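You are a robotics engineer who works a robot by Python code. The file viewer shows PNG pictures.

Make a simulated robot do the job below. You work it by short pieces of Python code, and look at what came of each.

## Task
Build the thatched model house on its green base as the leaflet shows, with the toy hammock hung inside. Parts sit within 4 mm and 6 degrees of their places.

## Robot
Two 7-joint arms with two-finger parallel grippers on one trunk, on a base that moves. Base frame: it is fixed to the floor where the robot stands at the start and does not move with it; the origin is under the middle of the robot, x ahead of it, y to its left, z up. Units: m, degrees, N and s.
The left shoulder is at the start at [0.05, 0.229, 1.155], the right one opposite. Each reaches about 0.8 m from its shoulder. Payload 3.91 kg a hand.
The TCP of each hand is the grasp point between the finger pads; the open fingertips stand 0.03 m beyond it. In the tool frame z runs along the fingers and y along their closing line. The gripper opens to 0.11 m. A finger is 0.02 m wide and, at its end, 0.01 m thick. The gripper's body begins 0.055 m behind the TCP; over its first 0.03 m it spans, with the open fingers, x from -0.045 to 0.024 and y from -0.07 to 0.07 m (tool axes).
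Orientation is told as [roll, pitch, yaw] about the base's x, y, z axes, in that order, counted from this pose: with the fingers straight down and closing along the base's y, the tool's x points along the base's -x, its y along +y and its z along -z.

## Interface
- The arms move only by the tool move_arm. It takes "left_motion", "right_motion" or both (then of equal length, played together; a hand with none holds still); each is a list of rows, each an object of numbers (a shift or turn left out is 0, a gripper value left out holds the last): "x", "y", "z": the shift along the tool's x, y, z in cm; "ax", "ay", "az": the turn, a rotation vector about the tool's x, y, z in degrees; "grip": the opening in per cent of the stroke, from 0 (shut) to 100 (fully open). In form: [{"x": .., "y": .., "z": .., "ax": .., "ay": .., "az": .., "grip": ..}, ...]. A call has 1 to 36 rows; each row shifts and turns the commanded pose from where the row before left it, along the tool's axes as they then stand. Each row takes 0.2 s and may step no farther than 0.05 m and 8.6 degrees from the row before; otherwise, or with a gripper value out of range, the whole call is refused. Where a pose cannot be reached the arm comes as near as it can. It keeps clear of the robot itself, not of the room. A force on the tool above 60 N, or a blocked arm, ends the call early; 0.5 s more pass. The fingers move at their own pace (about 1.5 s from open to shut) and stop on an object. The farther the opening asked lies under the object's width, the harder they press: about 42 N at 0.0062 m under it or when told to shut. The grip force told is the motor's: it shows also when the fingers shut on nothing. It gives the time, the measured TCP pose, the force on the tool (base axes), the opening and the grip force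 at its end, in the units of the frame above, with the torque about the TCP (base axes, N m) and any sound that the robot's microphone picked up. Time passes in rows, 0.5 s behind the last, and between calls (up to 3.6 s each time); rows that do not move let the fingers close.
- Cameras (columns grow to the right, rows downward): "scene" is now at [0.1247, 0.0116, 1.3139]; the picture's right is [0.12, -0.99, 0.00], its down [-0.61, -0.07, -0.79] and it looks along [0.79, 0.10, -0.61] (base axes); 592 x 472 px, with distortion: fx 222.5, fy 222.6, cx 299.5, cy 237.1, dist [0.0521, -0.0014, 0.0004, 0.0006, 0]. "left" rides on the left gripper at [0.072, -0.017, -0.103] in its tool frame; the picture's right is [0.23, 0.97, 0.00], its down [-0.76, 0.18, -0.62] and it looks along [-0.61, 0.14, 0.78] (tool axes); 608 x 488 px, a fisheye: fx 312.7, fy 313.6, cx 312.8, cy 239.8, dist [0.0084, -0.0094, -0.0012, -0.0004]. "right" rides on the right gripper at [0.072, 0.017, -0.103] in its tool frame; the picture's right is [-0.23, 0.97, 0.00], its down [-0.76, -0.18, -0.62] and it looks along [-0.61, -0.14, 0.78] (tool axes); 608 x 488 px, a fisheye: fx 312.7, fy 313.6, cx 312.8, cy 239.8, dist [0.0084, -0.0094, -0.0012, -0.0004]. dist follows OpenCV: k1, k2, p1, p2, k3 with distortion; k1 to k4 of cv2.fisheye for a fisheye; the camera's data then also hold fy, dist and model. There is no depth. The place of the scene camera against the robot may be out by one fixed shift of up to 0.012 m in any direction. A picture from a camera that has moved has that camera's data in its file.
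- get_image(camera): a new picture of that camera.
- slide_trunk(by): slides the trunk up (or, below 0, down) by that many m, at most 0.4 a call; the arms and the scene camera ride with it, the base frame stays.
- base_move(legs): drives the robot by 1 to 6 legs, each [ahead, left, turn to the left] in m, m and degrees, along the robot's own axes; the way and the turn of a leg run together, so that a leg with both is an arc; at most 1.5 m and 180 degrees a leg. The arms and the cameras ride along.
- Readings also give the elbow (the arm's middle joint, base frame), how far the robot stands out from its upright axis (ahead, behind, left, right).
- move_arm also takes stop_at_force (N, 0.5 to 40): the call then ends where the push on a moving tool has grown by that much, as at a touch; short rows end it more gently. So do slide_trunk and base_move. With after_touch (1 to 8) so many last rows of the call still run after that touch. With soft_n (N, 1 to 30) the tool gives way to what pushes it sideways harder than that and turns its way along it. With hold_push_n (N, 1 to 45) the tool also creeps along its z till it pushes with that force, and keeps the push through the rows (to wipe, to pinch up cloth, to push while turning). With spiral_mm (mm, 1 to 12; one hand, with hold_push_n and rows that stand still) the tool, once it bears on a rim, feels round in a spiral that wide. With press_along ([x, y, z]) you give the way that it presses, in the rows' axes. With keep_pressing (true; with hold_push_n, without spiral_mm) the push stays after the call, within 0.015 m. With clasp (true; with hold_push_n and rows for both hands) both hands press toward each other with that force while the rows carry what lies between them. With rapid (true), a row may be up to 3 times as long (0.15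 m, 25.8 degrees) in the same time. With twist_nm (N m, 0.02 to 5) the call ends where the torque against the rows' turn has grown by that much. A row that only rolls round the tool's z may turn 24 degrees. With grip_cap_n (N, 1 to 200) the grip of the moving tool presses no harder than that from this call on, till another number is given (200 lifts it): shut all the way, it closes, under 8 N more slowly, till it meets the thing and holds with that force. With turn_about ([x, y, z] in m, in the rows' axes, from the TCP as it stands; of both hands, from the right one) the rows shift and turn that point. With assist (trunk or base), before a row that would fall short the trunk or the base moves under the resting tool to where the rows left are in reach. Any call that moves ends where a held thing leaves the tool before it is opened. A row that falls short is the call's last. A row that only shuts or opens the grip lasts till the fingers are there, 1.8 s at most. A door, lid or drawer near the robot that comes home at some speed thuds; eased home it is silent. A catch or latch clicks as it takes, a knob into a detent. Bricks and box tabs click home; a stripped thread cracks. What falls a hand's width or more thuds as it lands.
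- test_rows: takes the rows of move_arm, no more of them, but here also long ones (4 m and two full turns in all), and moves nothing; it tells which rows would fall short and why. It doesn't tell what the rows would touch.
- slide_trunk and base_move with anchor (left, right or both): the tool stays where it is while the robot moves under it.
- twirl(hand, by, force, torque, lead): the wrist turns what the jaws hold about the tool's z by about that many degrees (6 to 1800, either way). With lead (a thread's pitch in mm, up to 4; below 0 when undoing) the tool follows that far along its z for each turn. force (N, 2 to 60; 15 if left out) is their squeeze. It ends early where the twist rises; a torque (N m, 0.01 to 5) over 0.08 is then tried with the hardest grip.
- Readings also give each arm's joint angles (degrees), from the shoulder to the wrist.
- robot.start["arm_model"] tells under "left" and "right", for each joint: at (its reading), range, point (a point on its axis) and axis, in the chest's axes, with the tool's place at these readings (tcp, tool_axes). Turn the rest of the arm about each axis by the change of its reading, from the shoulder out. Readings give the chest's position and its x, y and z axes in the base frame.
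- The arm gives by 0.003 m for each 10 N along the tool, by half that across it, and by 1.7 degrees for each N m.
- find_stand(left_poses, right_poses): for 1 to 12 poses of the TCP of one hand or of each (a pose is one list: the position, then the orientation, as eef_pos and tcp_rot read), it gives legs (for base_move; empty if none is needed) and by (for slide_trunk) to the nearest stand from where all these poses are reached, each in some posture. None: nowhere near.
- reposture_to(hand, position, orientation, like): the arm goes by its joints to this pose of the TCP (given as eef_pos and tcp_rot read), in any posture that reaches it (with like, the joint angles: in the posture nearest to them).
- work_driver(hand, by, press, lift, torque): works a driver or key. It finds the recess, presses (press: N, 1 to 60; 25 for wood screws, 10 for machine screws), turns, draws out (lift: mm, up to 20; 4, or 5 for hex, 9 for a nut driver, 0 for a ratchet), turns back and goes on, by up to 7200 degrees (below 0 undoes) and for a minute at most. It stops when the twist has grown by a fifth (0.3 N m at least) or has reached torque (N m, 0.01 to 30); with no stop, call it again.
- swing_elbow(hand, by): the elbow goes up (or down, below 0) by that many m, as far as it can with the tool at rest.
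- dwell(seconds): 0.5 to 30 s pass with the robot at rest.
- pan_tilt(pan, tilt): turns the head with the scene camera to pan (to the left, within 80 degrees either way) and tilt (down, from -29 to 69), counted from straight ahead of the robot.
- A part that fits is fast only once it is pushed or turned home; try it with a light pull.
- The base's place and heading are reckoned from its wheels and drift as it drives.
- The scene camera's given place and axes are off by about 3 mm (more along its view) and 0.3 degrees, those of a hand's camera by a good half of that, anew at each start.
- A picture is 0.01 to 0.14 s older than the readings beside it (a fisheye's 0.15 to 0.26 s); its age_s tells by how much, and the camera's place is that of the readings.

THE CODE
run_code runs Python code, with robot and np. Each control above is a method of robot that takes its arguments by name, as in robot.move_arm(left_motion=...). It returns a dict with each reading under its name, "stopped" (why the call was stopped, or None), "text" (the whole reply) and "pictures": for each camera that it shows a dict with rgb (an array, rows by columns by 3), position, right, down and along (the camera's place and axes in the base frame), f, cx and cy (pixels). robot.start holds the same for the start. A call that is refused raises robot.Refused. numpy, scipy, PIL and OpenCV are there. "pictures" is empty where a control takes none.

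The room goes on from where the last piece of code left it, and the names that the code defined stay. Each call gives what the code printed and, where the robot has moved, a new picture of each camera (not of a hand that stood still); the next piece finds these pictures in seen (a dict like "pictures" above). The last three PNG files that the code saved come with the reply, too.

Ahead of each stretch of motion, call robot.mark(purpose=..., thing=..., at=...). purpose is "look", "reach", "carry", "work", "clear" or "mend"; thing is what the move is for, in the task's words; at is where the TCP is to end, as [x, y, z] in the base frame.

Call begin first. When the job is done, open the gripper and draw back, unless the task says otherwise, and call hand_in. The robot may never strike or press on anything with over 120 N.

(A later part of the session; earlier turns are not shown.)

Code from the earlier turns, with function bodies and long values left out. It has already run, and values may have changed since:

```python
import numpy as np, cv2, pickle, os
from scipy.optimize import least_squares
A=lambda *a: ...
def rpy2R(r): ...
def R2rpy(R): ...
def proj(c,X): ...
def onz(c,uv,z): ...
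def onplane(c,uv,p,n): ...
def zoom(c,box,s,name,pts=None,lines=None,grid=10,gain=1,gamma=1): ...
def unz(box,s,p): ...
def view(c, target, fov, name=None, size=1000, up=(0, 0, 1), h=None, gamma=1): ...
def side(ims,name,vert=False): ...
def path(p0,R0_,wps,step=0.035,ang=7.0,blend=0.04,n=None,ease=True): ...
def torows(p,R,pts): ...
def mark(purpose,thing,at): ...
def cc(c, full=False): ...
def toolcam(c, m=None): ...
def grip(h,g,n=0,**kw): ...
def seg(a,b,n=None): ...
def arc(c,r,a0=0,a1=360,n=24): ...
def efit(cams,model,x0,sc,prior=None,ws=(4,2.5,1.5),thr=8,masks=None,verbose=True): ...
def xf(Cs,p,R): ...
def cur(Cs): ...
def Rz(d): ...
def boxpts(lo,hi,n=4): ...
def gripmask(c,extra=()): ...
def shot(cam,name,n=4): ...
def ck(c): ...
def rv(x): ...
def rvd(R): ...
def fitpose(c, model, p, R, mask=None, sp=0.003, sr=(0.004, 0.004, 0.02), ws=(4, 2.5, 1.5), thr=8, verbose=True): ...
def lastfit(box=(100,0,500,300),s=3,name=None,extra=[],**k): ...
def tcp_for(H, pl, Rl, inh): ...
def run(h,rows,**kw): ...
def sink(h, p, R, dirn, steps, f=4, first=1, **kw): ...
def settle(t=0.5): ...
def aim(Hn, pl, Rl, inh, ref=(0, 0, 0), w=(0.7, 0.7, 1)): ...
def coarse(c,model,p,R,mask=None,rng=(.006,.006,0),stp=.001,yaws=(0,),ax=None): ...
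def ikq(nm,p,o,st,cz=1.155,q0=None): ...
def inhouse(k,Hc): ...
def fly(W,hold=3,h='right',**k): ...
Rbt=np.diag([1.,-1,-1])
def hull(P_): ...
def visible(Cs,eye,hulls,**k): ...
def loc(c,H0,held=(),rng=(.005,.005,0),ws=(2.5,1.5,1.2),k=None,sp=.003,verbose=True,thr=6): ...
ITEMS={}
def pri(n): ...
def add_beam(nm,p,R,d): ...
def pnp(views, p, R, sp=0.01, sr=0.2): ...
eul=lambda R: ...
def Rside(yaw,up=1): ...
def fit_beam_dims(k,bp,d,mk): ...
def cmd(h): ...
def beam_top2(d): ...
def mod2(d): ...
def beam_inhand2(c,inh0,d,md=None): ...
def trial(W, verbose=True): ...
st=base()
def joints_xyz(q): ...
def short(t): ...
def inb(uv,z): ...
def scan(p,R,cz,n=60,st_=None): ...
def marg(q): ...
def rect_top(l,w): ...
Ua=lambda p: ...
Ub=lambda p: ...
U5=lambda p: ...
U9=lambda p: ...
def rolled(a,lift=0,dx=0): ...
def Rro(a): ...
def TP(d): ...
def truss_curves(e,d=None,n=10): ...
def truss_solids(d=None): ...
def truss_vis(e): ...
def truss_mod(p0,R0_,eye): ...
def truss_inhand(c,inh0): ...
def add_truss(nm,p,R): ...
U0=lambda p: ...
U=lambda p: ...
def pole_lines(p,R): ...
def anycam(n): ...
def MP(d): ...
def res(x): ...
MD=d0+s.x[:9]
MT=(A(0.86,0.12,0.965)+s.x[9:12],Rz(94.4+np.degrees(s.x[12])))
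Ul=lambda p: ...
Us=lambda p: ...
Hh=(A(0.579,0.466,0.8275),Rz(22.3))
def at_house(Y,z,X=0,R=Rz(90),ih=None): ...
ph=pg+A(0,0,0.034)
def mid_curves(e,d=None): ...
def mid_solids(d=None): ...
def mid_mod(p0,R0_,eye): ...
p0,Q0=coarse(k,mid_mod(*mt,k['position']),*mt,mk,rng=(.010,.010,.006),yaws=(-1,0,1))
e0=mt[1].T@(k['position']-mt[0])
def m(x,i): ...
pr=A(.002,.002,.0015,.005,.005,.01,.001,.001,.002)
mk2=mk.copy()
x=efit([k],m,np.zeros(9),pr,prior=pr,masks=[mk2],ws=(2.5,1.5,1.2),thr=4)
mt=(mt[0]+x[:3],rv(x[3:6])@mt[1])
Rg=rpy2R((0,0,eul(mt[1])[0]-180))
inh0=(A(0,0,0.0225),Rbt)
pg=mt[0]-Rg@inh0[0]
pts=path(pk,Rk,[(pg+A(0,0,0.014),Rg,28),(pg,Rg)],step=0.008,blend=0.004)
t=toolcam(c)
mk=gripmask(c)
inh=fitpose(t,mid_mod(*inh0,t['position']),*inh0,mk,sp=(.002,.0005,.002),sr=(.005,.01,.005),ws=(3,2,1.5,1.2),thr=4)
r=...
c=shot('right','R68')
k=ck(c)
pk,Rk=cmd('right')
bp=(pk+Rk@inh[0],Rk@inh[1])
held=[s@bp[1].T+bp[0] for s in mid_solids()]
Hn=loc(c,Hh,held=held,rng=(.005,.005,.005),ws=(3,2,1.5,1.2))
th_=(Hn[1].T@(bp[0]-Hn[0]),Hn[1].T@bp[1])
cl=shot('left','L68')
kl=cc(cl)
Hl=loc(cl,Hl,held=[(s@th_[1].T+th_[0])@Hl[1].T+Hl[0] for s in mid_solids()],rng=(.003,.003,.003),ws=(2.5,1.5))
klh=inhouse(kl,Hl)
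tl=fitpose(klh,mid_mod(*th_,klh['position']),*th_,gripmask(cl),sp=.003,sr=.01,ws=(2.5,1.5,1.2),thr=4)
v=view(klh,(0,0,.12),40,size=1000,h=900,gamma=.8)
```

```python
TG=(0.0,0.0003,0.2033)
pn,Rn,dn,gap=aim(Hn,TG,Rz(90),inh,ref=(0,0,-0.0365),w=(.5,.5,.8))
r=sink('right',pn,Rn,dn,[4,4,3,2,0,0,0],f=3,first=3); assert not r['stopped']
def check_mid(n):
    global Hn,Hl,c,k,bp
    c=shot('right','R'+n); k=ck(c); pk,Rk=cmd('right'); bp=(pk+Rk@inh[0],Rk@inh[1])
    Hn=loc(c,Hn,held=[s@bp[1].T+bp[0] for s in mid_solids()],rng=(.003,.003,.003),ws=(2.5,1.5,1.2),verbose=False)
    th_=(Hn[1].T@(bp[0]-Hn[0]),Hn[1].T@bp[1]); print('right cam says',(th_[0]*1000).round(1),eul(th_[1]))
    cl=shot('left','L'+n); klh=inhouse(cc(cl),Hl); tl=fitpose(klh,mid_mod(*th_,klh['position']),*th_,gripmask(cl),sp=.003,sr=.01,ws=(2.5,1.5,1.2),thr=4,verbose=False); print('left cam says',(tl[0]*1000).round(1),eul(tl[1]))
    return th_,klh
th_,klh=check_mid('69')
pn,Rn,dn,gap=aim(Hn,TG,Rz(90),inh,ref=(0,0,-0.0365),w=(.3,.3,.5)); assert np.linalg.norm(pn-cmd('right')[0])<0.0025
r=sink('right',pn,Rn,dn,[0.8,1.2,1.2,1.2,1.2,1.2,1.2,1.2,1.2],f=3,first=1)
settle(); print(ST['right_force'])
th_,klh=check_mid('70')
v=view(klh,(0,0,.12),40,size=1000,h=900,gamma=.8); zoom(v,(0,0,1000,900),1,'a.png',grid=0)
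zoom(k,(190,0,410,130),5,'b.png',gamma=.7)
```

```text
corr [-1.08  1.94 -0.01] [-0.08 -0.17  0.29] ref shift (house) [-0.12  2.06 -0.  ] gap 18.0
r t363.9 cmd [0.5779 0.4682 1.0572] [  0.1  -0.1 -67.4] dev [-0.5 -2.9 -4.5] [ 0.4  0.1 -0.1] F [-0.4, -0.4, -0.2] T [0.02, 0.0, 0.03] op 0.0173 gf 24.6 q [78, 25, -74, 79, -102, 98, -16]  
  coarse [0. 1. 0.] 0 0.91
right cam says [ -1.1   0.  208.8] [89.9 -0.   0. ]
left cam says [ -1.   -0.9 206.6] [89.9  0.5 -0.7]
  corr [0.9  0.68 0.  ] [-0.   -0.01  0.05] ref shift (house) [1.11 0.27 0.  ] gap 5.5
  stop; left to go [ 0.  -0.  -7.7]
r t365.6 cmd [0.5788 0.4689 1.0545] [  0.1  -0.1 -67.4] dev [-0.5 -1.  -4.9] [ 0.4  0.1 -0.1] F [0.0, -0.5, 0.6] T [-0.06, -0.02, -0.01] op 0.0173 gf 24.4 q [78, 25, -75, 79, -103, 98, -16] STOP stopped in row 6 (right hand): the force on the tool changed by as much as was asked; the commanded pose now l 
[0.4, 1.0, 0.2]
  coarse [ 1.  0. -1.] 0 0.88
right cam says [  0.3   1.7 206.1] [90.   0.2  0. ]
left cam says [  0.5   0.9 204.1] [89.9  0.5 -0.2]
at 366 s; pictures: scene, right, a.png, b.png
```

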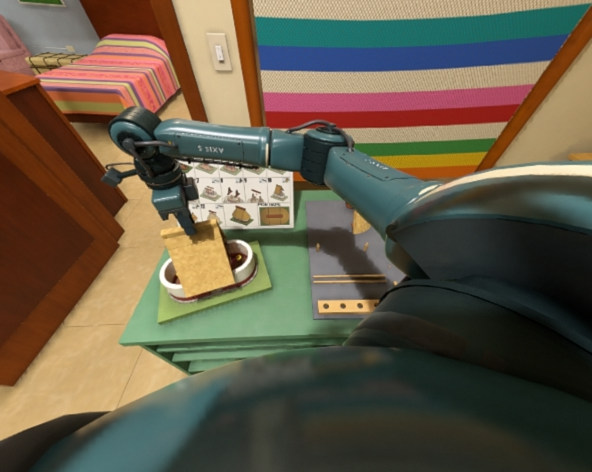

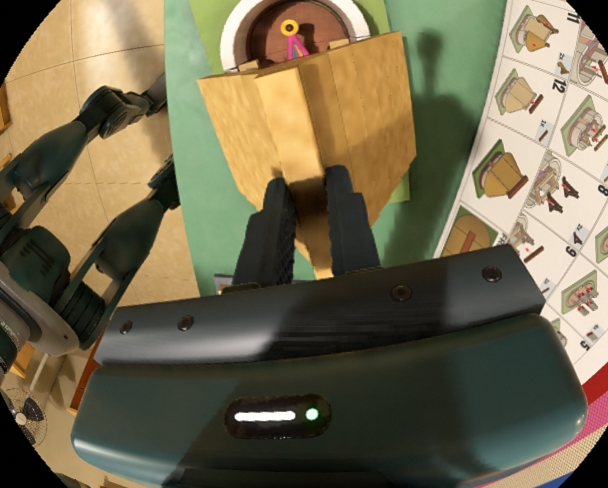

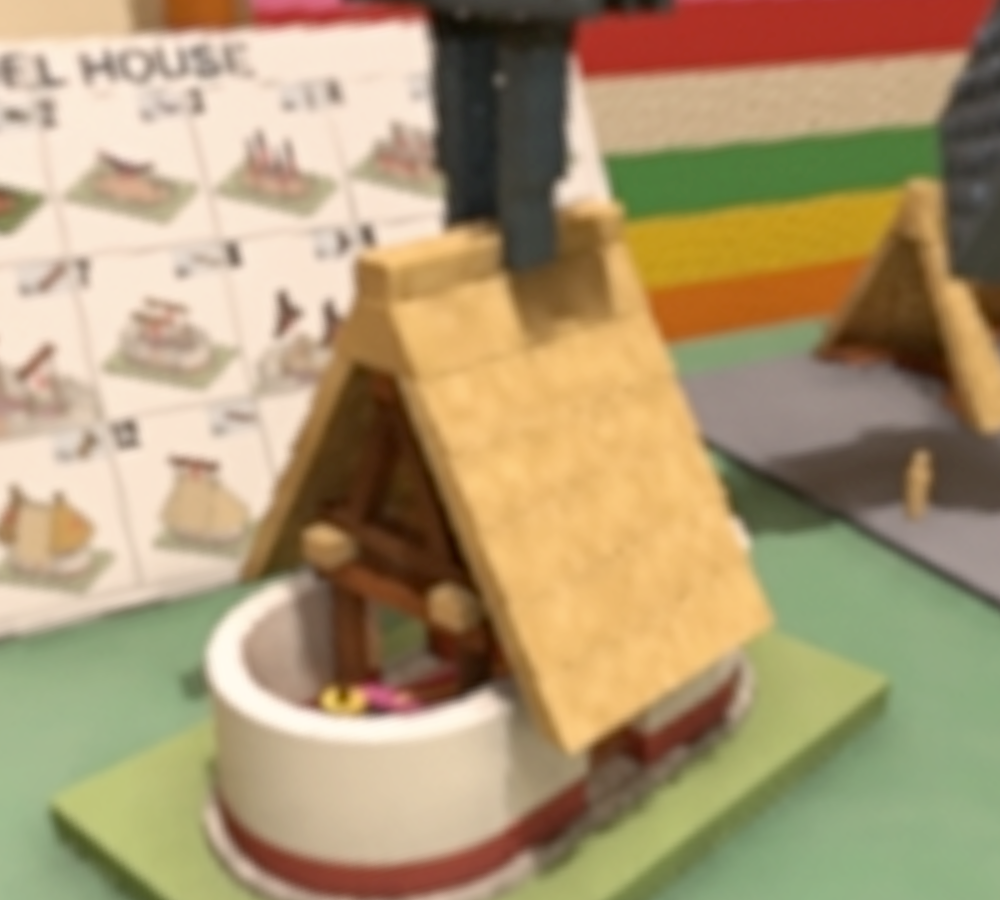

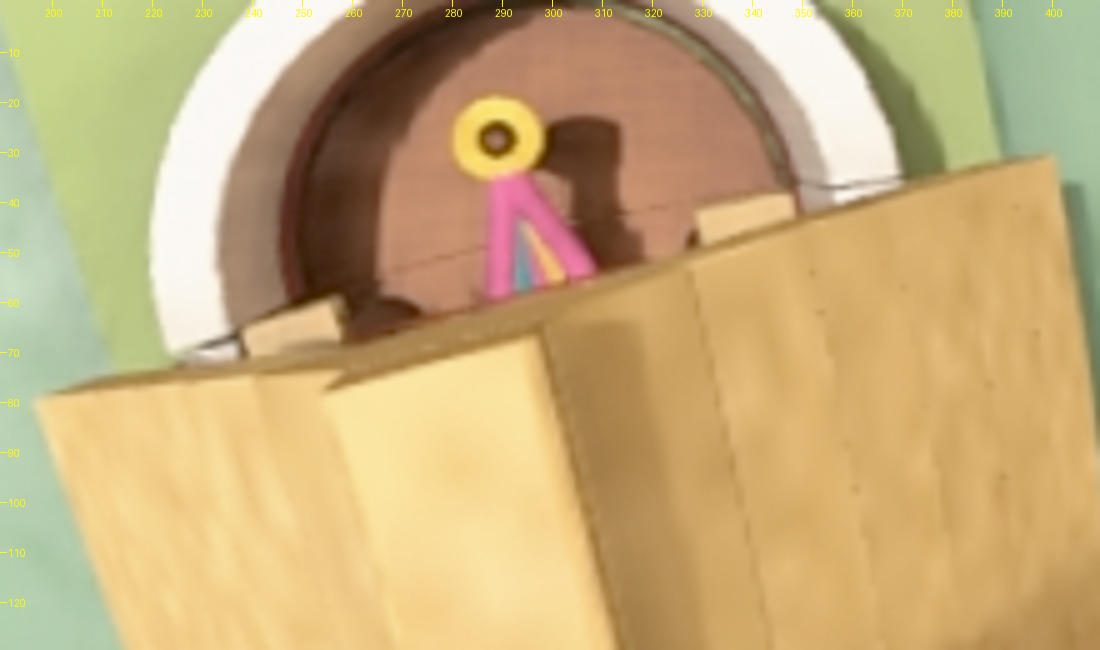

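```python
def add_mid(p,R): ITEMS['mid']=dict(p=A(p),R=R,f=lambda e: mid_curves(e),s=mid_solids())
add_mid((0.0004,0.0012,0.2040),Rz(90))
cs_=shot('scene','S70')
def gallery(Xb,rad,n=8,sz=330,dmax=0.9,names=None):
    lst=[]
    for nm in (names or PICS):
        c_=PICS[nm]; k_=anycam(nm); uv=proj(k_,Xb); d=np.linalg.norm(k_['position']-Xb)
        if names or (0<uv[0]<600 and 0<uv[1]<(255 if c_['cam']!='scene' else 470) and d<dmax and (Xb-k_['position'])@A(k_['along'])>0): lst.append((nm,k_,d))
    if not names: lst.sort(key=lambda t:t[2])
    sel=lst[:n]; print([t[0] for t in sel])
    ims=[view(k_,Xb,np.degrees(2*np.arctan(rad/d)),size=sz,h=sz,gamma=.75)['rgb'] for nm,k_,d in sel]
    while len(ims)%4: ims.append(ims[0]*0)
    return [np.hstack(ims[i:i+4]) for i in range(0,len(ims),4)]
side(gallery(A(0.88,-0.11,0.86),0.13,12),'a.png',vert=True)
side(gallery(A(0.875,0.01,0.86),0.13,12),'b.png',vert=True)
```

```text
['R30', 'R27', 'R24', 'R25', 'R22', 'R23', 'R52', 'L3', 'S28', 'S29', 'S25', 'S36']
['R66', 'R22', 'R4c', 'R4', 'R23', 'L3', 'S28', 'S29', 'S25', 'S36', 'S31', 'S32']
at 366 s; pictures: a.png, b.png
```

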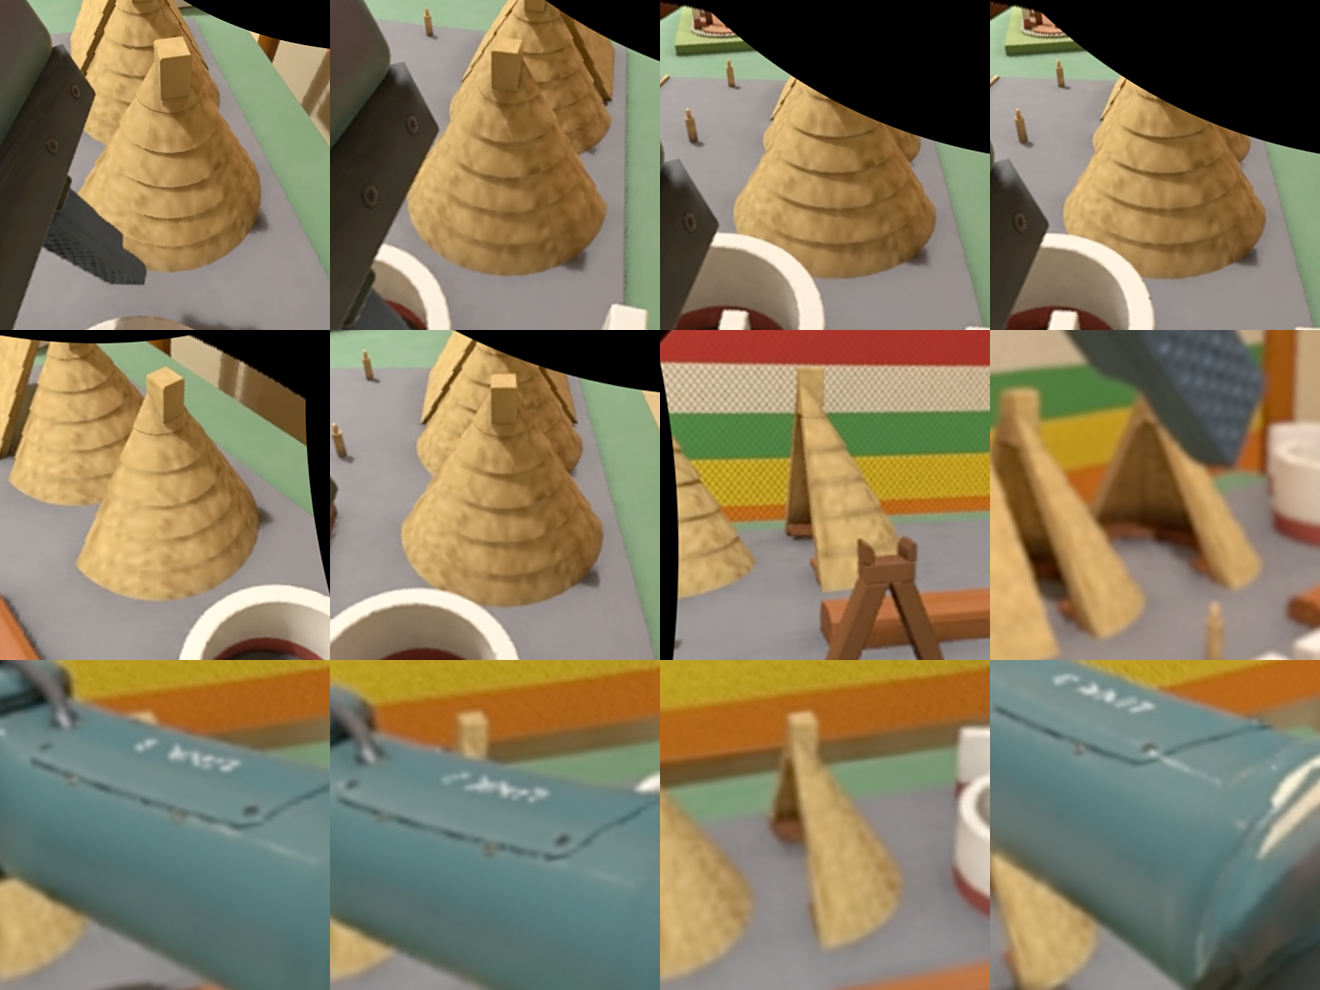

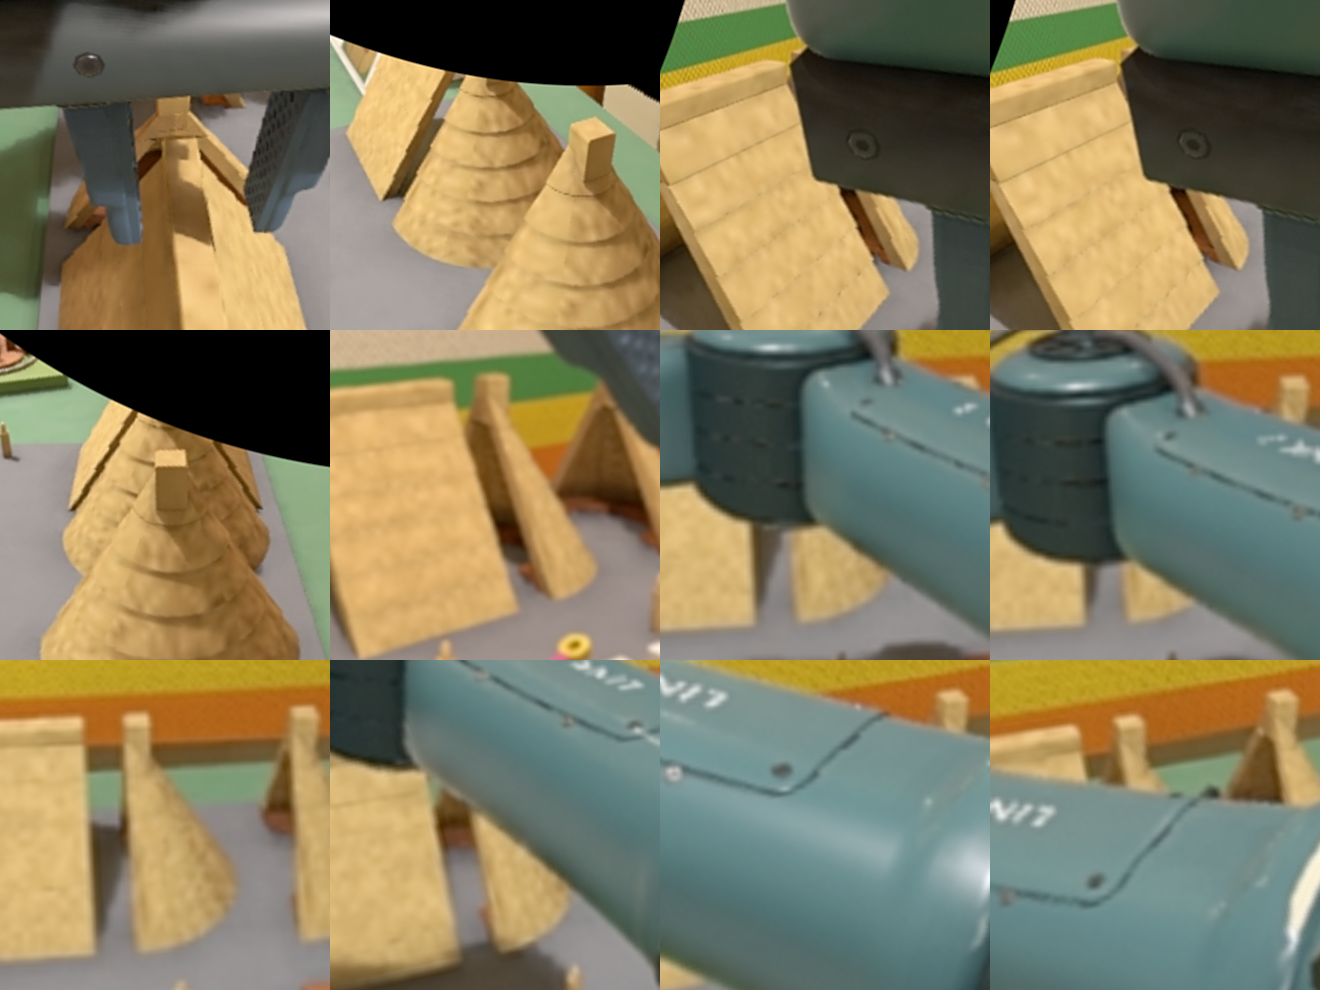

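```python
Xe=A(0.885,-0.11,0.87)
V30=view(anycam('R30'),Xe,62,size=800,h=800,gamma=.75); V22=view(anycam('R22'),Xe,42,size=800,h=800,gamma=.75); V27=view(anycam('R27'),Xe,44,size=800,h=800,gamma=.75); V52=view(anycam('R52'),Xe,34,size=800,h=800,gamma=.7)
side([V22['rgb'],V27['rgb']],'a.png'); side([V52['rgb'],V30['rgb']],'b.png')
ims=[view(anycam('R57'),A(0.86,-0.10,0.83),40,size=540,h=540,gamma=.65)['rgb'],view(anycam('L70'),A(0.875,0.02,0.87),19,size=540,h=540,gamma=.6)['rgb'],view(anycam('S70'),A(0.875,-0.03,0.87),24,size=540,h=540,gamma=.6)['rgb']]
side(ims,'c.png')
```

```text
at 366 s; pictures: a.png, b.png, c.png
```

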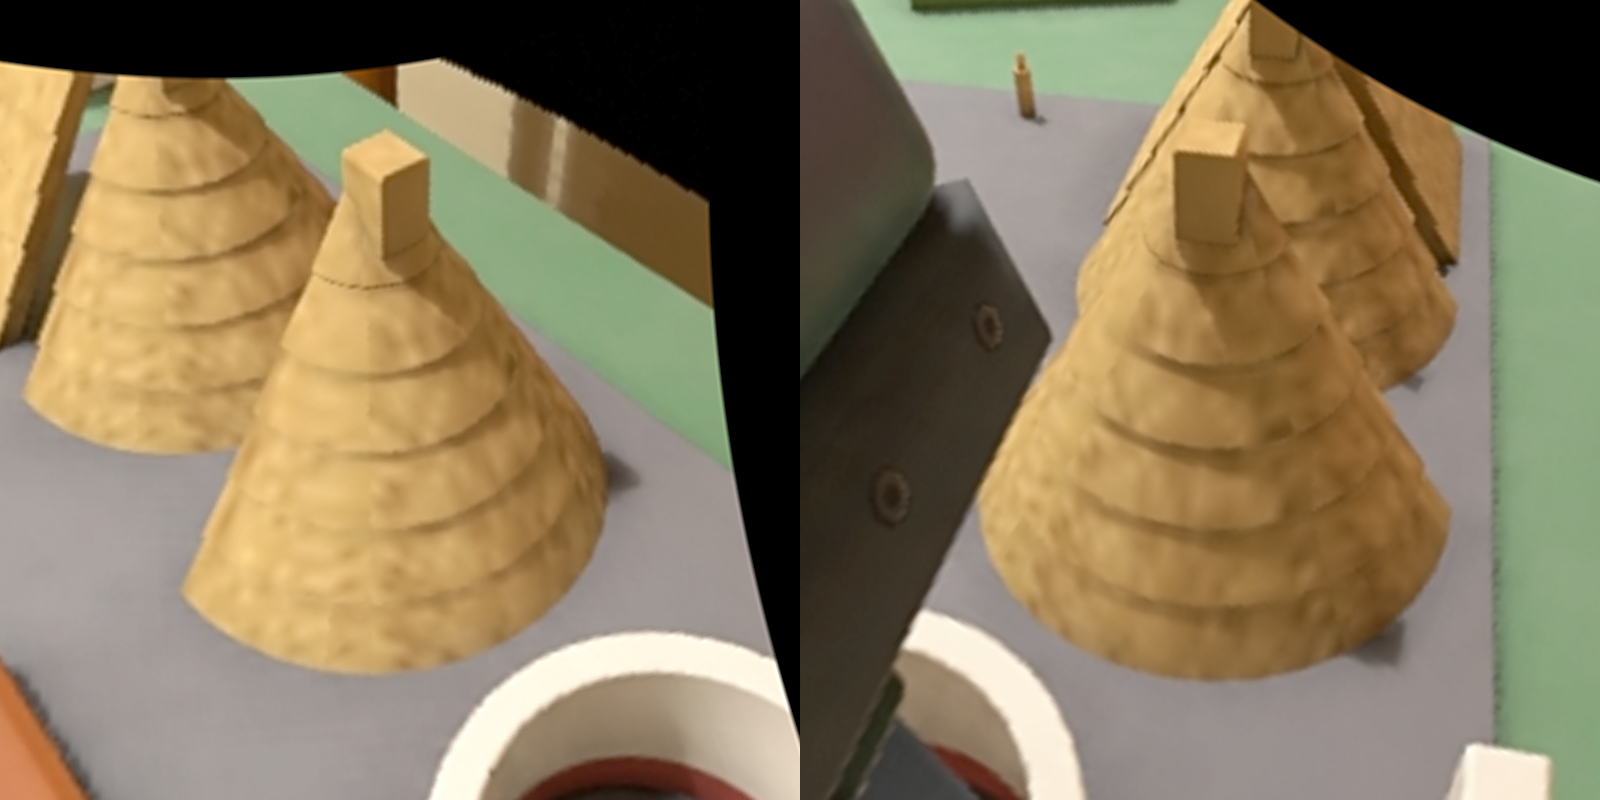

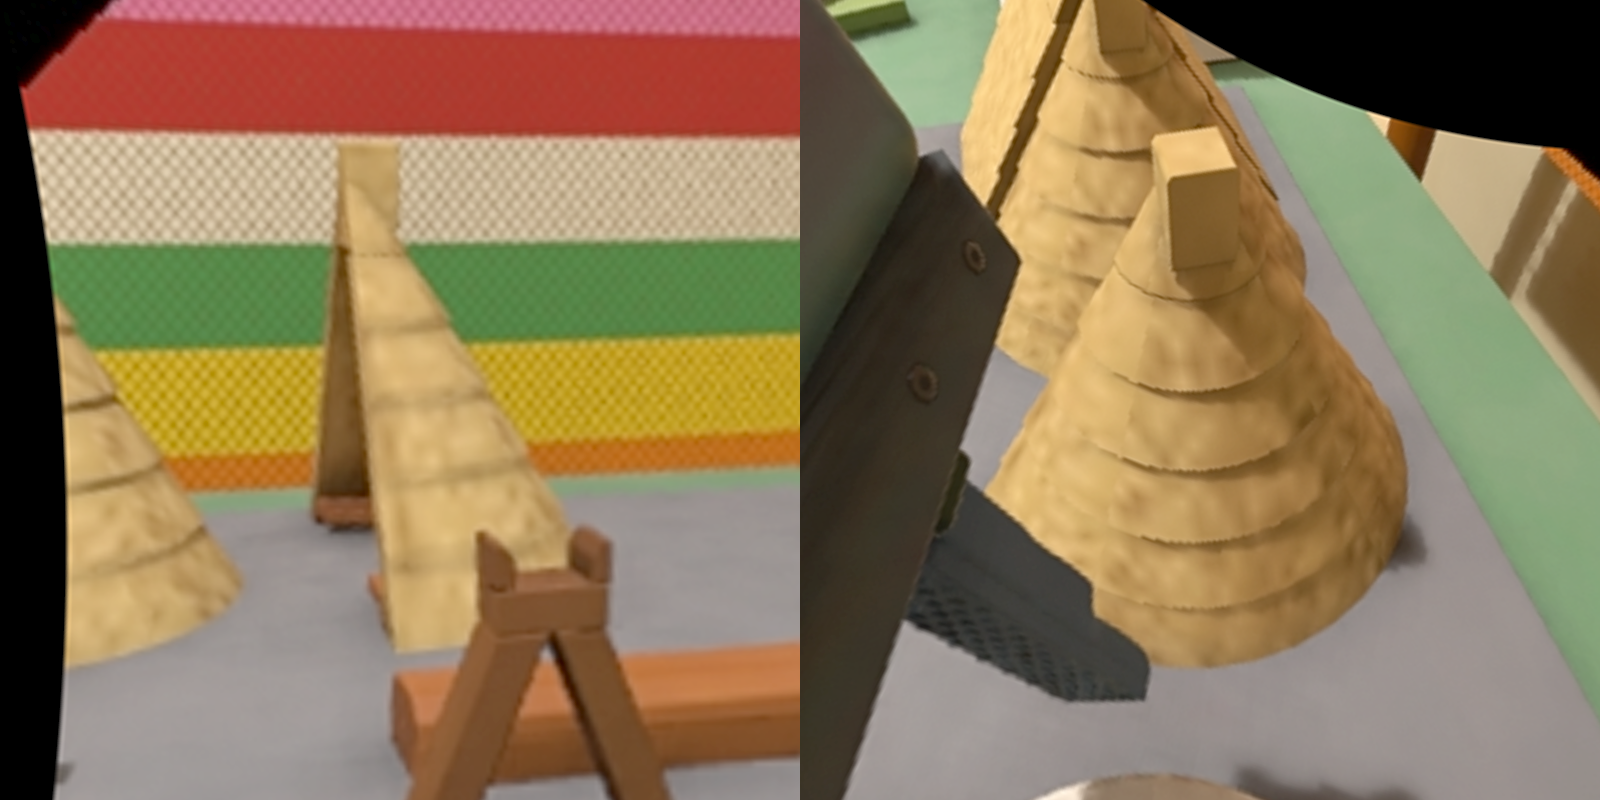

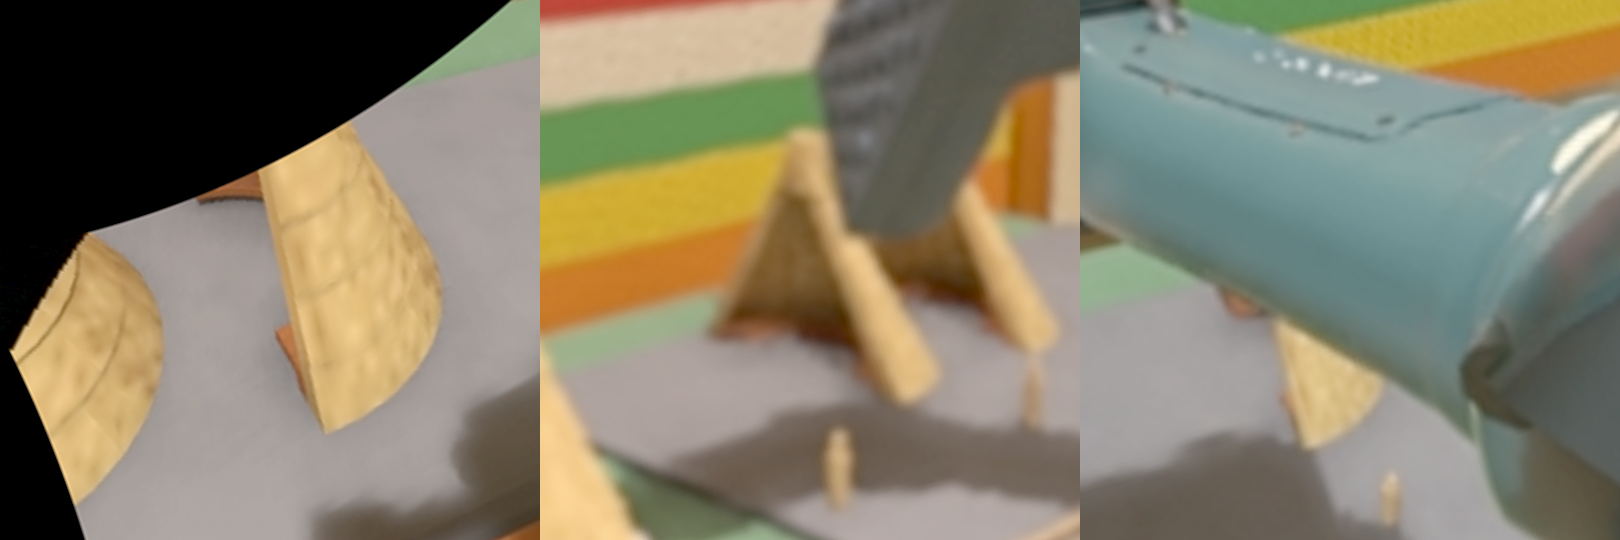

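```python
def EP(d):
    cl,cw,R,eh=d; return dict(a=(0,-cw,0),b=(0,cw,0),c=(cl,-cw,0),d=(cl,cw,0),n=(0,-R,-eh),f=(0,R,-eh))
S8=lambda L:[(p[0]-800,p[1]) for p in L]
vs=[(V22,dict(a=(342,153),b=(387,129),c=(383,178),d=(429,156),n=(182,593)),[(260,648),(370,675),(480,652),(570,585)]),
    (V27,dict(zip('abcdf',S8([(1185,122),(1246,120),(1173,152),(1243,154),(1451,514)]))),S8([(1000,570),(1100,655),(1210,681),(1330,658),(1420,590)])),
    (V30,dict(zip('abcd',S8([(1152,137),(1216,128),(1168,177),(1237,167)]))),S8([(1200,667),(1300,645),(1385,570)])),
    (V52,dict(a=(343,145),c=(398,146),n=(395,654),f=(312,517)),[])]
d0=A(19,9,89.3,146.4)*1e-3
def res(x):
    d=d0+x[:4]; P_=EP(d); o=[[x[2]/.0005]]
    for i,(k_,ob_,ar) in enumerate(vs):
        q=x[4+6*i:10+6*i]; p=A(0.885,-0.09,0.957)+q[:3]; R=rv(q[3:])@Rz(-85.6)
        o.append((proj(k_,p+A([P_[n] for n in ob_])@R.T)-A(list(ob_.values()))).ravel()/1.5); o.append(q[3:]/A(.004,.004,.02))
        if ar:
            C=proj(k_,p+arc((0,0,-d[3]),d[2],-90,90,721)@R.T); o.append([np.linalg.norm(C-u,axis=1).min()/1.5 for u in A(ar)])
    return np.concatenate(o)
s=least_squares(res,np.zeros(28),x_scale=.001,loss='soft_l1',diff_step=None); ED=d0+s.x[:4]; print((ED*1000).round(1),np.abs(s.fun).max()); EPs=[]
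for i in range(4): q=s.x[4+6*i:10+6*i]; EPs.append((A(0.885,-0.09,0.957)+q[:3],rv(q[3:])@Rz(-85.6))); print(EPs[-1][0],eul(EPs[-1][1]))
# ledge on the flat face, from R52 and R57
p,R=EPs[3]
def onflat(k_,uv,p,R): return ((onplane(k_,uv,p,R[:,0])-p)@R*1000).round(1)
zoom(anycam('R52'),(425,50,480,90),18,'a.png',gamma=.55,grid=5)
zoom(anycam('R57'),(490,95,608,150),9,'b.png',gamma=.55)
zoom(anycam('R66'),(360,160,420,215),14,'c.png',gamma=.55)
```

```text
[ 17.8   8.5  89.3 148.3] 5.767095595908283
[ 0.8904 -0.0853  0.9547] [-84.7  -0.    0.1]
[ 0.8829 -0.0851  0.9555] [-86.3   0.    0.4]
[ 0.8849 -0.0886  0.9532] [-85.6  -0.1   0.2]
[ 0.8867 -0.0903  0.9565] [-86.   -0.2   0. ]
at 366 s; pictures: a.png, b.png, c.png
```

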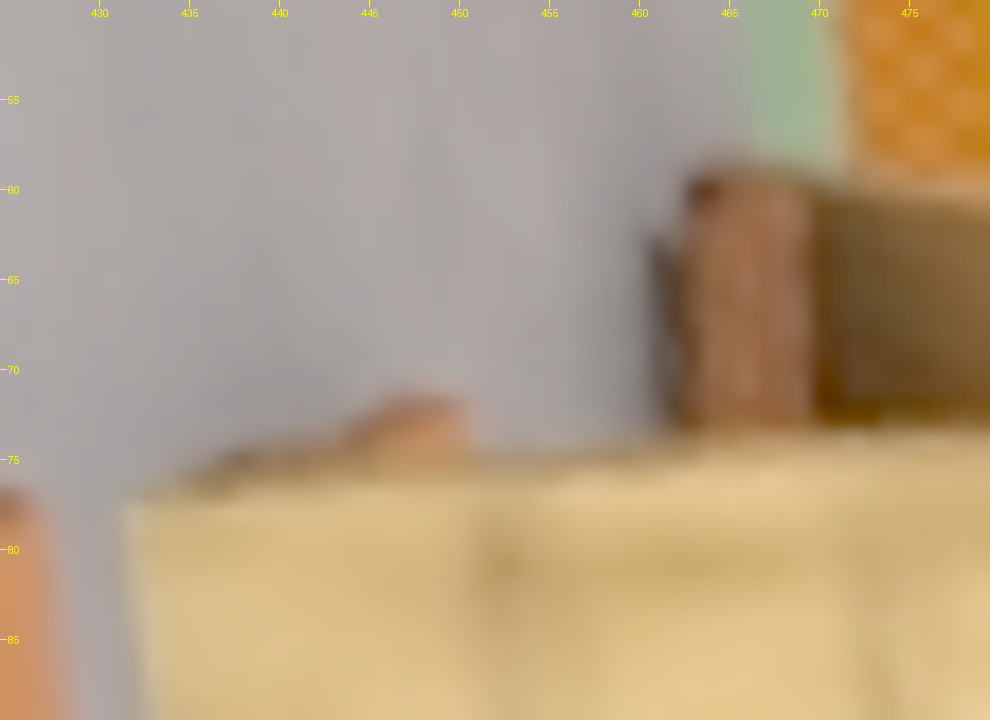

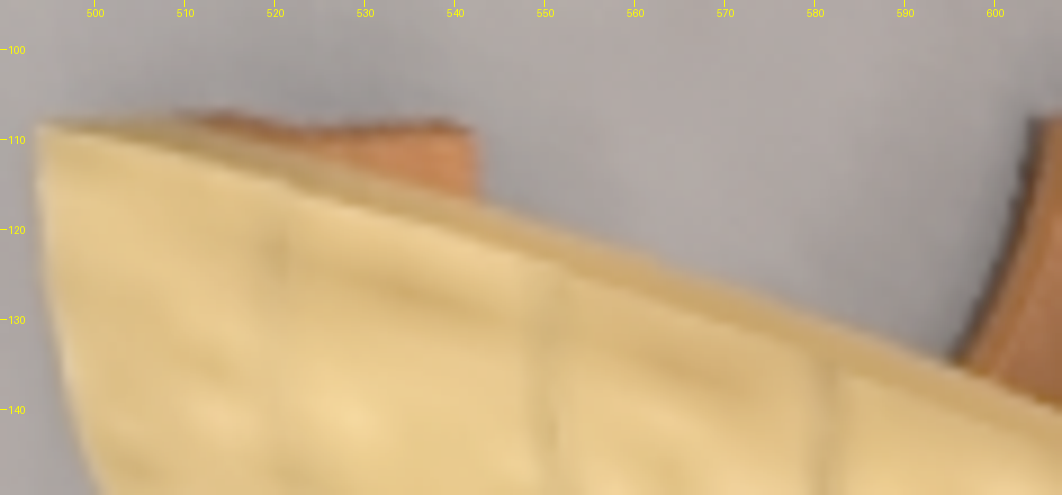

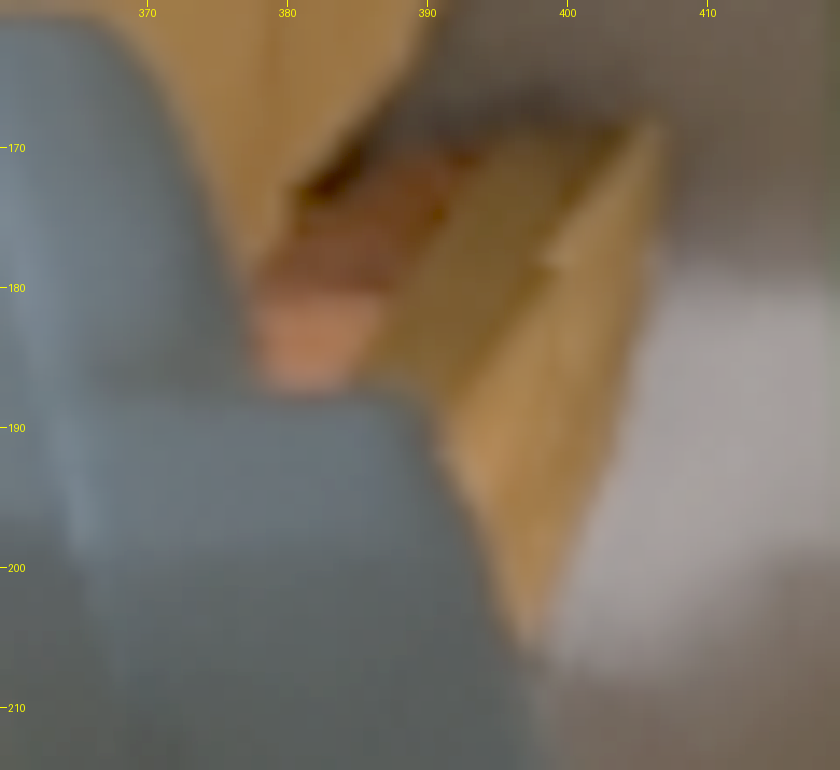

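```python
k66=anycam('R66'); U6=lambda p: unz((150,10),3.6,p)
ED=A(0.018,0.0089,0.0893,0.1468); ztop=0.9592
ca,cb=onz(k66,U6((624,929)),ztop),onz(k66,U6((712,909)),ztop); print(ca,cb,np.linalg.norm(ca-cb)); 
f_=onz(k66,(405.8,168.3),ztop-ED[3]); print('far eave end',f_)
e1=((ca+cb)/2,Rz(-85.8)); print(e1[0],e1[0]+e1[1]@A(0,ED[2],-ED[3]))
zoom(k66,(300,235,370,285),12,'a.png',gamma=.7,pts=[ca,cb])
pk,Rk=cmd('right')
inhE=(A(-0.0135,0,0.0225),Rbt)       # camera on the cone's side
Rg=e1[1]@Rbt.T; pg=e1[0]-Rg@inhE[0]; print(pg,R2rpy(Rg))
def at_end(Y,z,X=0): return tcp_for(Hh,(X,Y,z),Rz(90),inhE)
Wa=[(pk+A(0,0,.035),Rk),(A(0.68,0.30,1.085),rpy2R((0,0,-135))),(A(0.79,0.13,1.06),rpy2R((0,0,-205))),(pg+A(-0.008,0.008,.06),Rg),(pg+A(0,0,.034),Rg)]
Wb=[(pg+A(-.003,0.006,.06),Rg),(A(0.78,0.10,1.11),rpy2R((0,0,-235))),(A(0.70,0.22,1.185),rpy2R((0,0,-150))),at_end(-0.11,0.366),at_end(0.085,0.366),at_end(0.075,0.25),at_end(0.062,0.2)]
print(trial(Wa+[(pg,Rg)]+Wb,False)['text'])
q=A(ST['right_joint angles'])
for w in Wa+[(pg,Rg)]+Wb: q=ikq('w',w[0],w[1],st,cz=1.257,q0=q)
```

```text
[0.8625 0.0455 0.9592] [0.88   0.0481 0.9592] 0.01776140477485669
far eave end [0.9586 0.0399 0.8124]
[0.8713 0.0468 0.9592] [0.9603 0.0533 0.8124]
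[0.8722 0.0333 0.9817] [ 0.   0.  94.2]
every row is in reach
  w          err 0 [82, 24, -73, 78, -100, 102, -15]
  w          err 0 [75, 55, -66, 94, -98, 102, 37]
  w          err 0 [67, 75, -63, 83, -96, 95, 77]
  w          err 0 [67, 73, -62, 59, -99, 92, 115]
  w          err 0 [65, 72, -63, 54, -98, 88, 112]
  w          err 0 [61, 70, -64, 52, -97, 84, 111]
  w          err 0 [68, 72, -62, 57, -99, 92, 113]
  w          err 0 [71, 80, -60, 87, -94, 101, 106]
  w          err 0 [89, 66, -67, 96, -88, 112, 45]
  w          err 0 [97, 39, -72, 87, -86, 112, -18]
  w          err 0 [101, 2, -77, 46, -92, 107, -22]
  w          err 0 [89, 8, -81, 58, -96, 97, -18]
  w          err 0 [84, 11, -83, 62, -98, 93, -17]
at 366 s; pictures: scene, a.png
```

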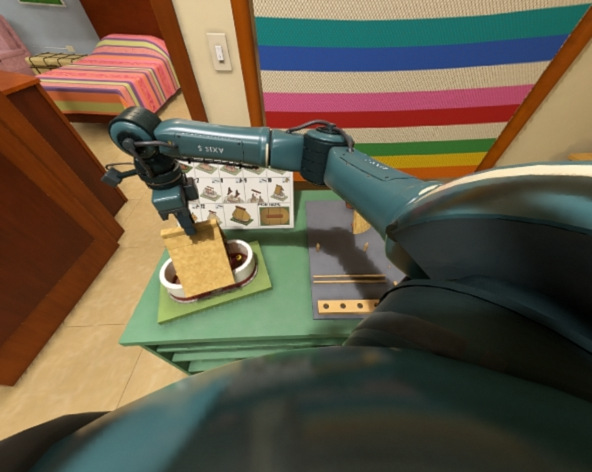

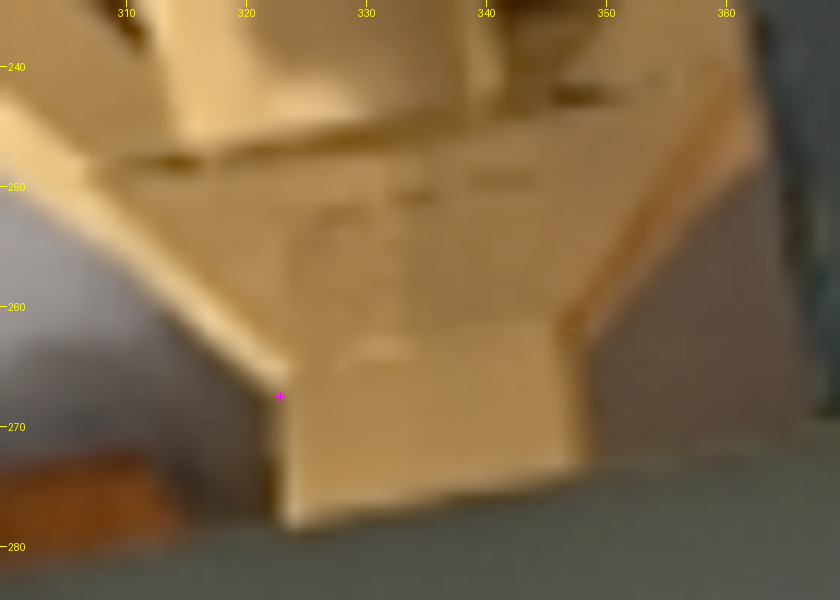

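```python
e1=(A(0.8698,0.0334,0.9592),Rz(-85.8)); pg=e1[0]-Rg@inhE[0]
pk,Rk=cmd('right')
mark('clear','middle thatch',pk+A(0,0,.04))
grip('right',27,1)
mark('reach','end thatch',pg)
Wa=[(pk+A(0,0,.036),Rk),(A(0.68,0.30,1.088),rpy2R((0,0,-135)),36),(A(0.79,0.13,1.062),rpy2R((0,0,-205))),(pg+A(-0.008,0.008,.06),Rg),(pg+A(0,0,.034),Rg)]
r=fly(Wa,blend=0.022,ang=8.3)
c=shot('right','R71'); k=ck(c); mk=gripmask(c)
def end_curves(e,d=None):
    cl,cw,R,eh=ED if d is None else d
    C=[seg((0,-cw*.8,0),(0,cw*.8,0),9),seg((cl,-cw*.8,0),(cl,cw*.8,0),9),arc((0,0,-eh),R,-88,88,90)]
    for t in(-1,1): C+=[seg((cl*.1,t*cw,0),(cl*.9,t*cw,0),9),seg((0,t*0.021,-0.0365),(0,t*(R-.001),-eh),40)[1:-1]]
    return C
def end_solids(d=None):
    cl,cw,R,eh=ED if d is None else d
    return [boxpts((0,-cw,-0.03),(cl,cw,0)),np.vstack([arc((0,0,-eh),R-.001,-90,90,19),arc((0,0,-0.0365),0.021,-90,90,19),arc((0,0,-0.0126),cw,-90,90,19)])]
EH=[hull(s) for s in end_solids()]
def end_mod(p0,R0_,eye):
    e=R0_.T@(eye-p0); C=visible(end_curves(e),e,EH,eps=0.002); return lambda p,R,e: xf(C,p,R)
p0,Q0=coarse(k,end_mod(*e1,k['position']),*e1,mk,rng=(.008,.008,.005),yaws=(-2,-1,0,1,2))
e1=fitpose(k,end_mod(p0,Q0,k['position']),p0,Q0,mk,sp=.003,sr=(.005,.005,.03),ws=(3,2,1.5,1.2),thr=4); print(e1[0],eul(e1[1]))
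lastfit((200,10,450,230),4.6,'a.png',gamma=1)
```

```text
r t366.8 cmd [0.5788 0.4689 1.0545] [  0.1  -0.1 -67.4] dev [-0.5 -1.1 -4.9] [0.2 0.1 0.3] F [-0.2, -1.2, -0.8] T [0.03, 0.01, -0.01] op 0.0292 gf 0.1 q [78, 25, -75, 79, -103, 98, -16]  
r t372.9 cmd [0.8708 0.0199 1.0157] [ 0.   0.  94.2] dev [ 3.6 -1.5 -7.2] [0.3 0.3 0.4] F [1.0, 0.3, 0.5] T [0.01, -0.05, -0.01] op 0.0392 gf 0.0 q [63, 72, -60, 52, -98, 88, 109]  
  coarse [1. 3. 2.] 0 4.64
efit n [111] med|r| [0.1] inl [111]
  shift mm [-0.15  0.39 -0.76] turn [-0.32 -0.34 -0.24] sd [0.11 0.2  0.35] [0.08 0.05 0.18]
[0.8707 0.0368 0.9604] [-86.   -0.3   0.3]
at 373 s; pictures: scene, right, a.png
```

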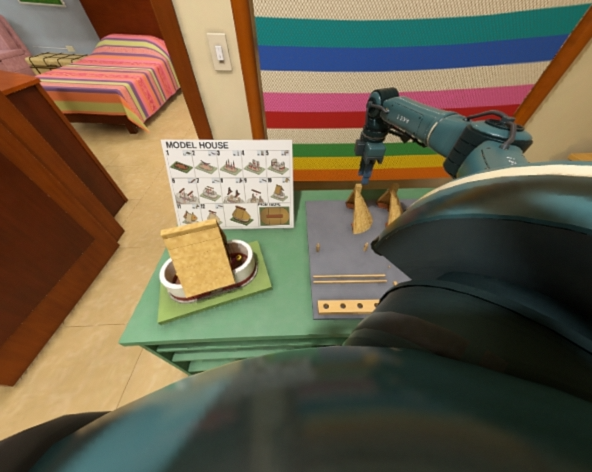

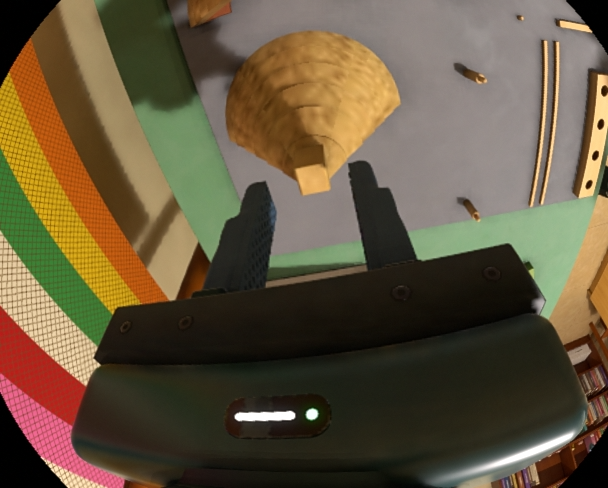

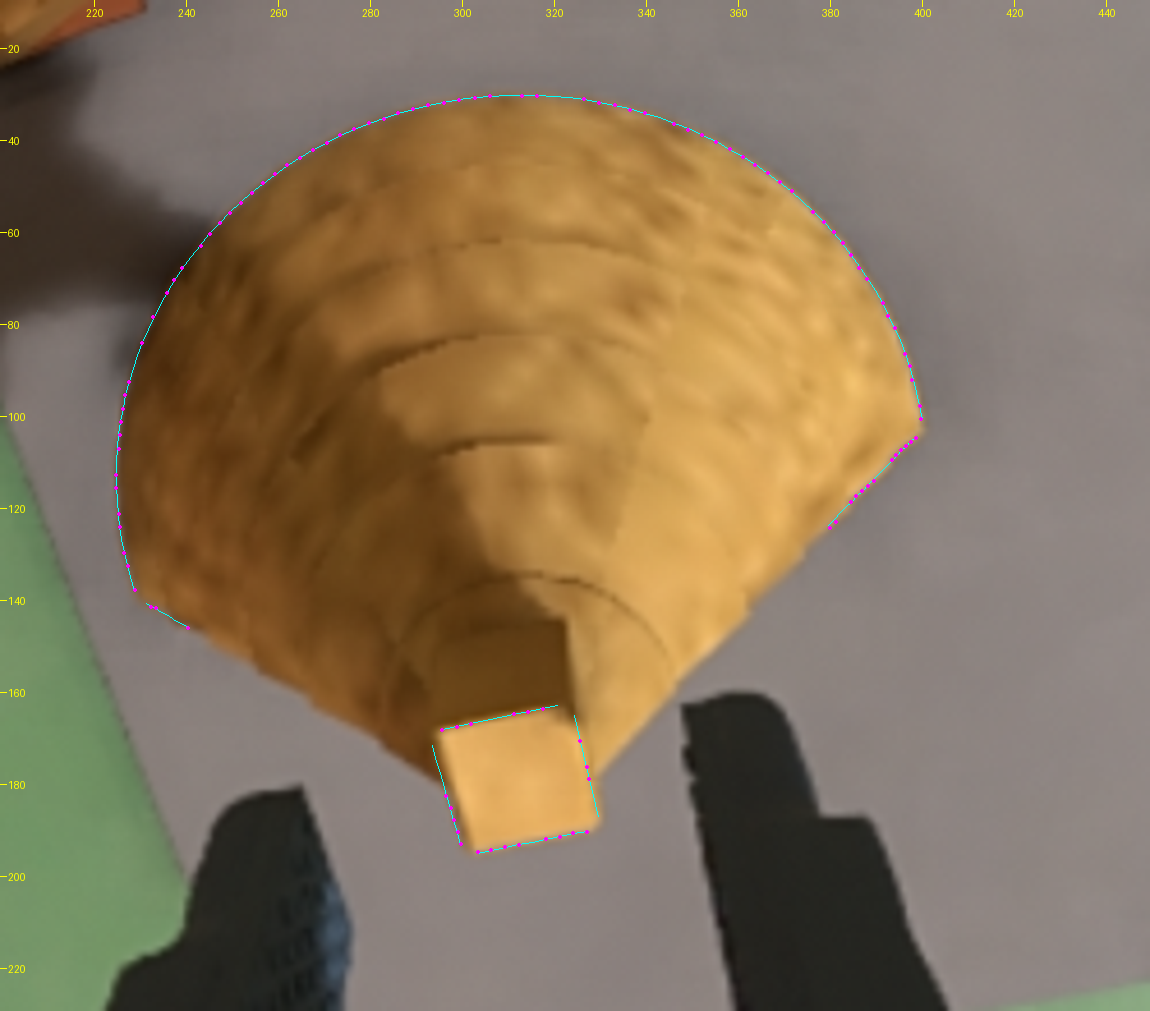

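```python
inhE=(A(-0.0138,0,0.022),Rbt); Rg=rpy2R((0,0,94.1)); pg=e1[0]-Rg@inhE[0]
pk,Rk=cmd('right')
pts=path(pk,Rk,[(pg+A(0,0,0.014),Rg,28),(pg,Rg)],step=0.008,blend=0.004)
r=run('right',torows(pk,Rk,pts),stop_at_force=4)
r=grip('right',0,0,grip_cap_n=28); assert 0.014<r['right_opening']<0.020
mark('carry','end thatch',at_end(0.0612,0.204)[0])
pk,Rk=cmd('right')
Wb=[(pk+A(-.003,0.008,.06),Rk),(A(0.78,0.10,1.11),rpy2R((0,0,-235))),(A(0.70,0.22,1.19),rpy2R((0,0,-150))),at_end(-0.14,0.371),at_end(0.092,0.371),at_end(0.080,0.29),at_end(0.072,0.238)]
r=fly(Wb,blend=0.022,ang=8.0,step=0.038)
c=shot('right','R72'); k=ck(c); pk,Rk=cmd('right'); t=toolcam(c); mk=gripmask(c)
inh=fitpose(t,end_mod(*inhE,t['position']),*inhE,mk,sp=(.002,.0005,.002),sr=(.005,.01,.005),ws=(3,2,1.5,1.2),thr=4); print((inh[0]*1000).round(2),rvd(inh[1]@Rbt.T).round(2))
lastfit((180,0,460,260),4,'a.png')
cl=shot('left','L72'); klh=inhouse(cc(cl),Hl); v=view(klh,(0,0.04,.12),42,'b.png',size=1000,h=900,gamma=.8)
```

```text
r t374.7 cmd [0.8716 0.023  0.9824] [ 0.   0.  94.1] dev [ 3.1 -1.6 -5.9] [0.3 0.3 0.5] F [0.6, -0.8, 0.7] T [0.01, 0.0, 0.0] op 0.0309 gf 0.1 q [59, 70, -61, 50, -97, 84, 108]  
r t376.0 cmd [0.8716 0.023  0.9824] [ 0.   0.  94.1] dev [ 1.5 -2.6 -7. ] [0.4 0.1 0. ] F [-0.3, -0.5, 0.7] T [0.03, 0.09, 0.03] op 0.0169 gf 24.8 q [59, 70, -61, 50, -97, 83, 109]  
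r t383.7 cmd [0.544  0.5514 1.1295] [  0.    0.  -67.7] dev [-1.1 -0.6 -4.8] [ 0.3 -0.1  0.4] F [-0.3, -0.4, -0.1] T [-0.01, -0.03, -0.05] op 0.0169 gf 24.7 q [95, 8, -88, 57, -87, 94, -18]  
r t384.7 cmd [0.5464 0.5454 1.0875] [  0.    0.  -67.7] dev [-2.6 -2.4 -4.3] [ 0.3 -0.1  0.4] F [0.8, -0.6, 0.0] T [-0.01, -0.01, 0.0] op 0.0169 gf 25.0 q [91, 10, -90, 61, -89, 91, -17]  
efit n [97] med|r| [0.12] inl [96]
  shift mm [ 0.29 -0.26 -0.76] turn [0.31 0.24 0.06] sd [0.2  0.41 0.28] [0.14 0.08 0.16]
[-13.51  -0.26  21.24] [0.31 0.24 0.06]
at 385 s; pictures: scene, right, a.png, b.png
```

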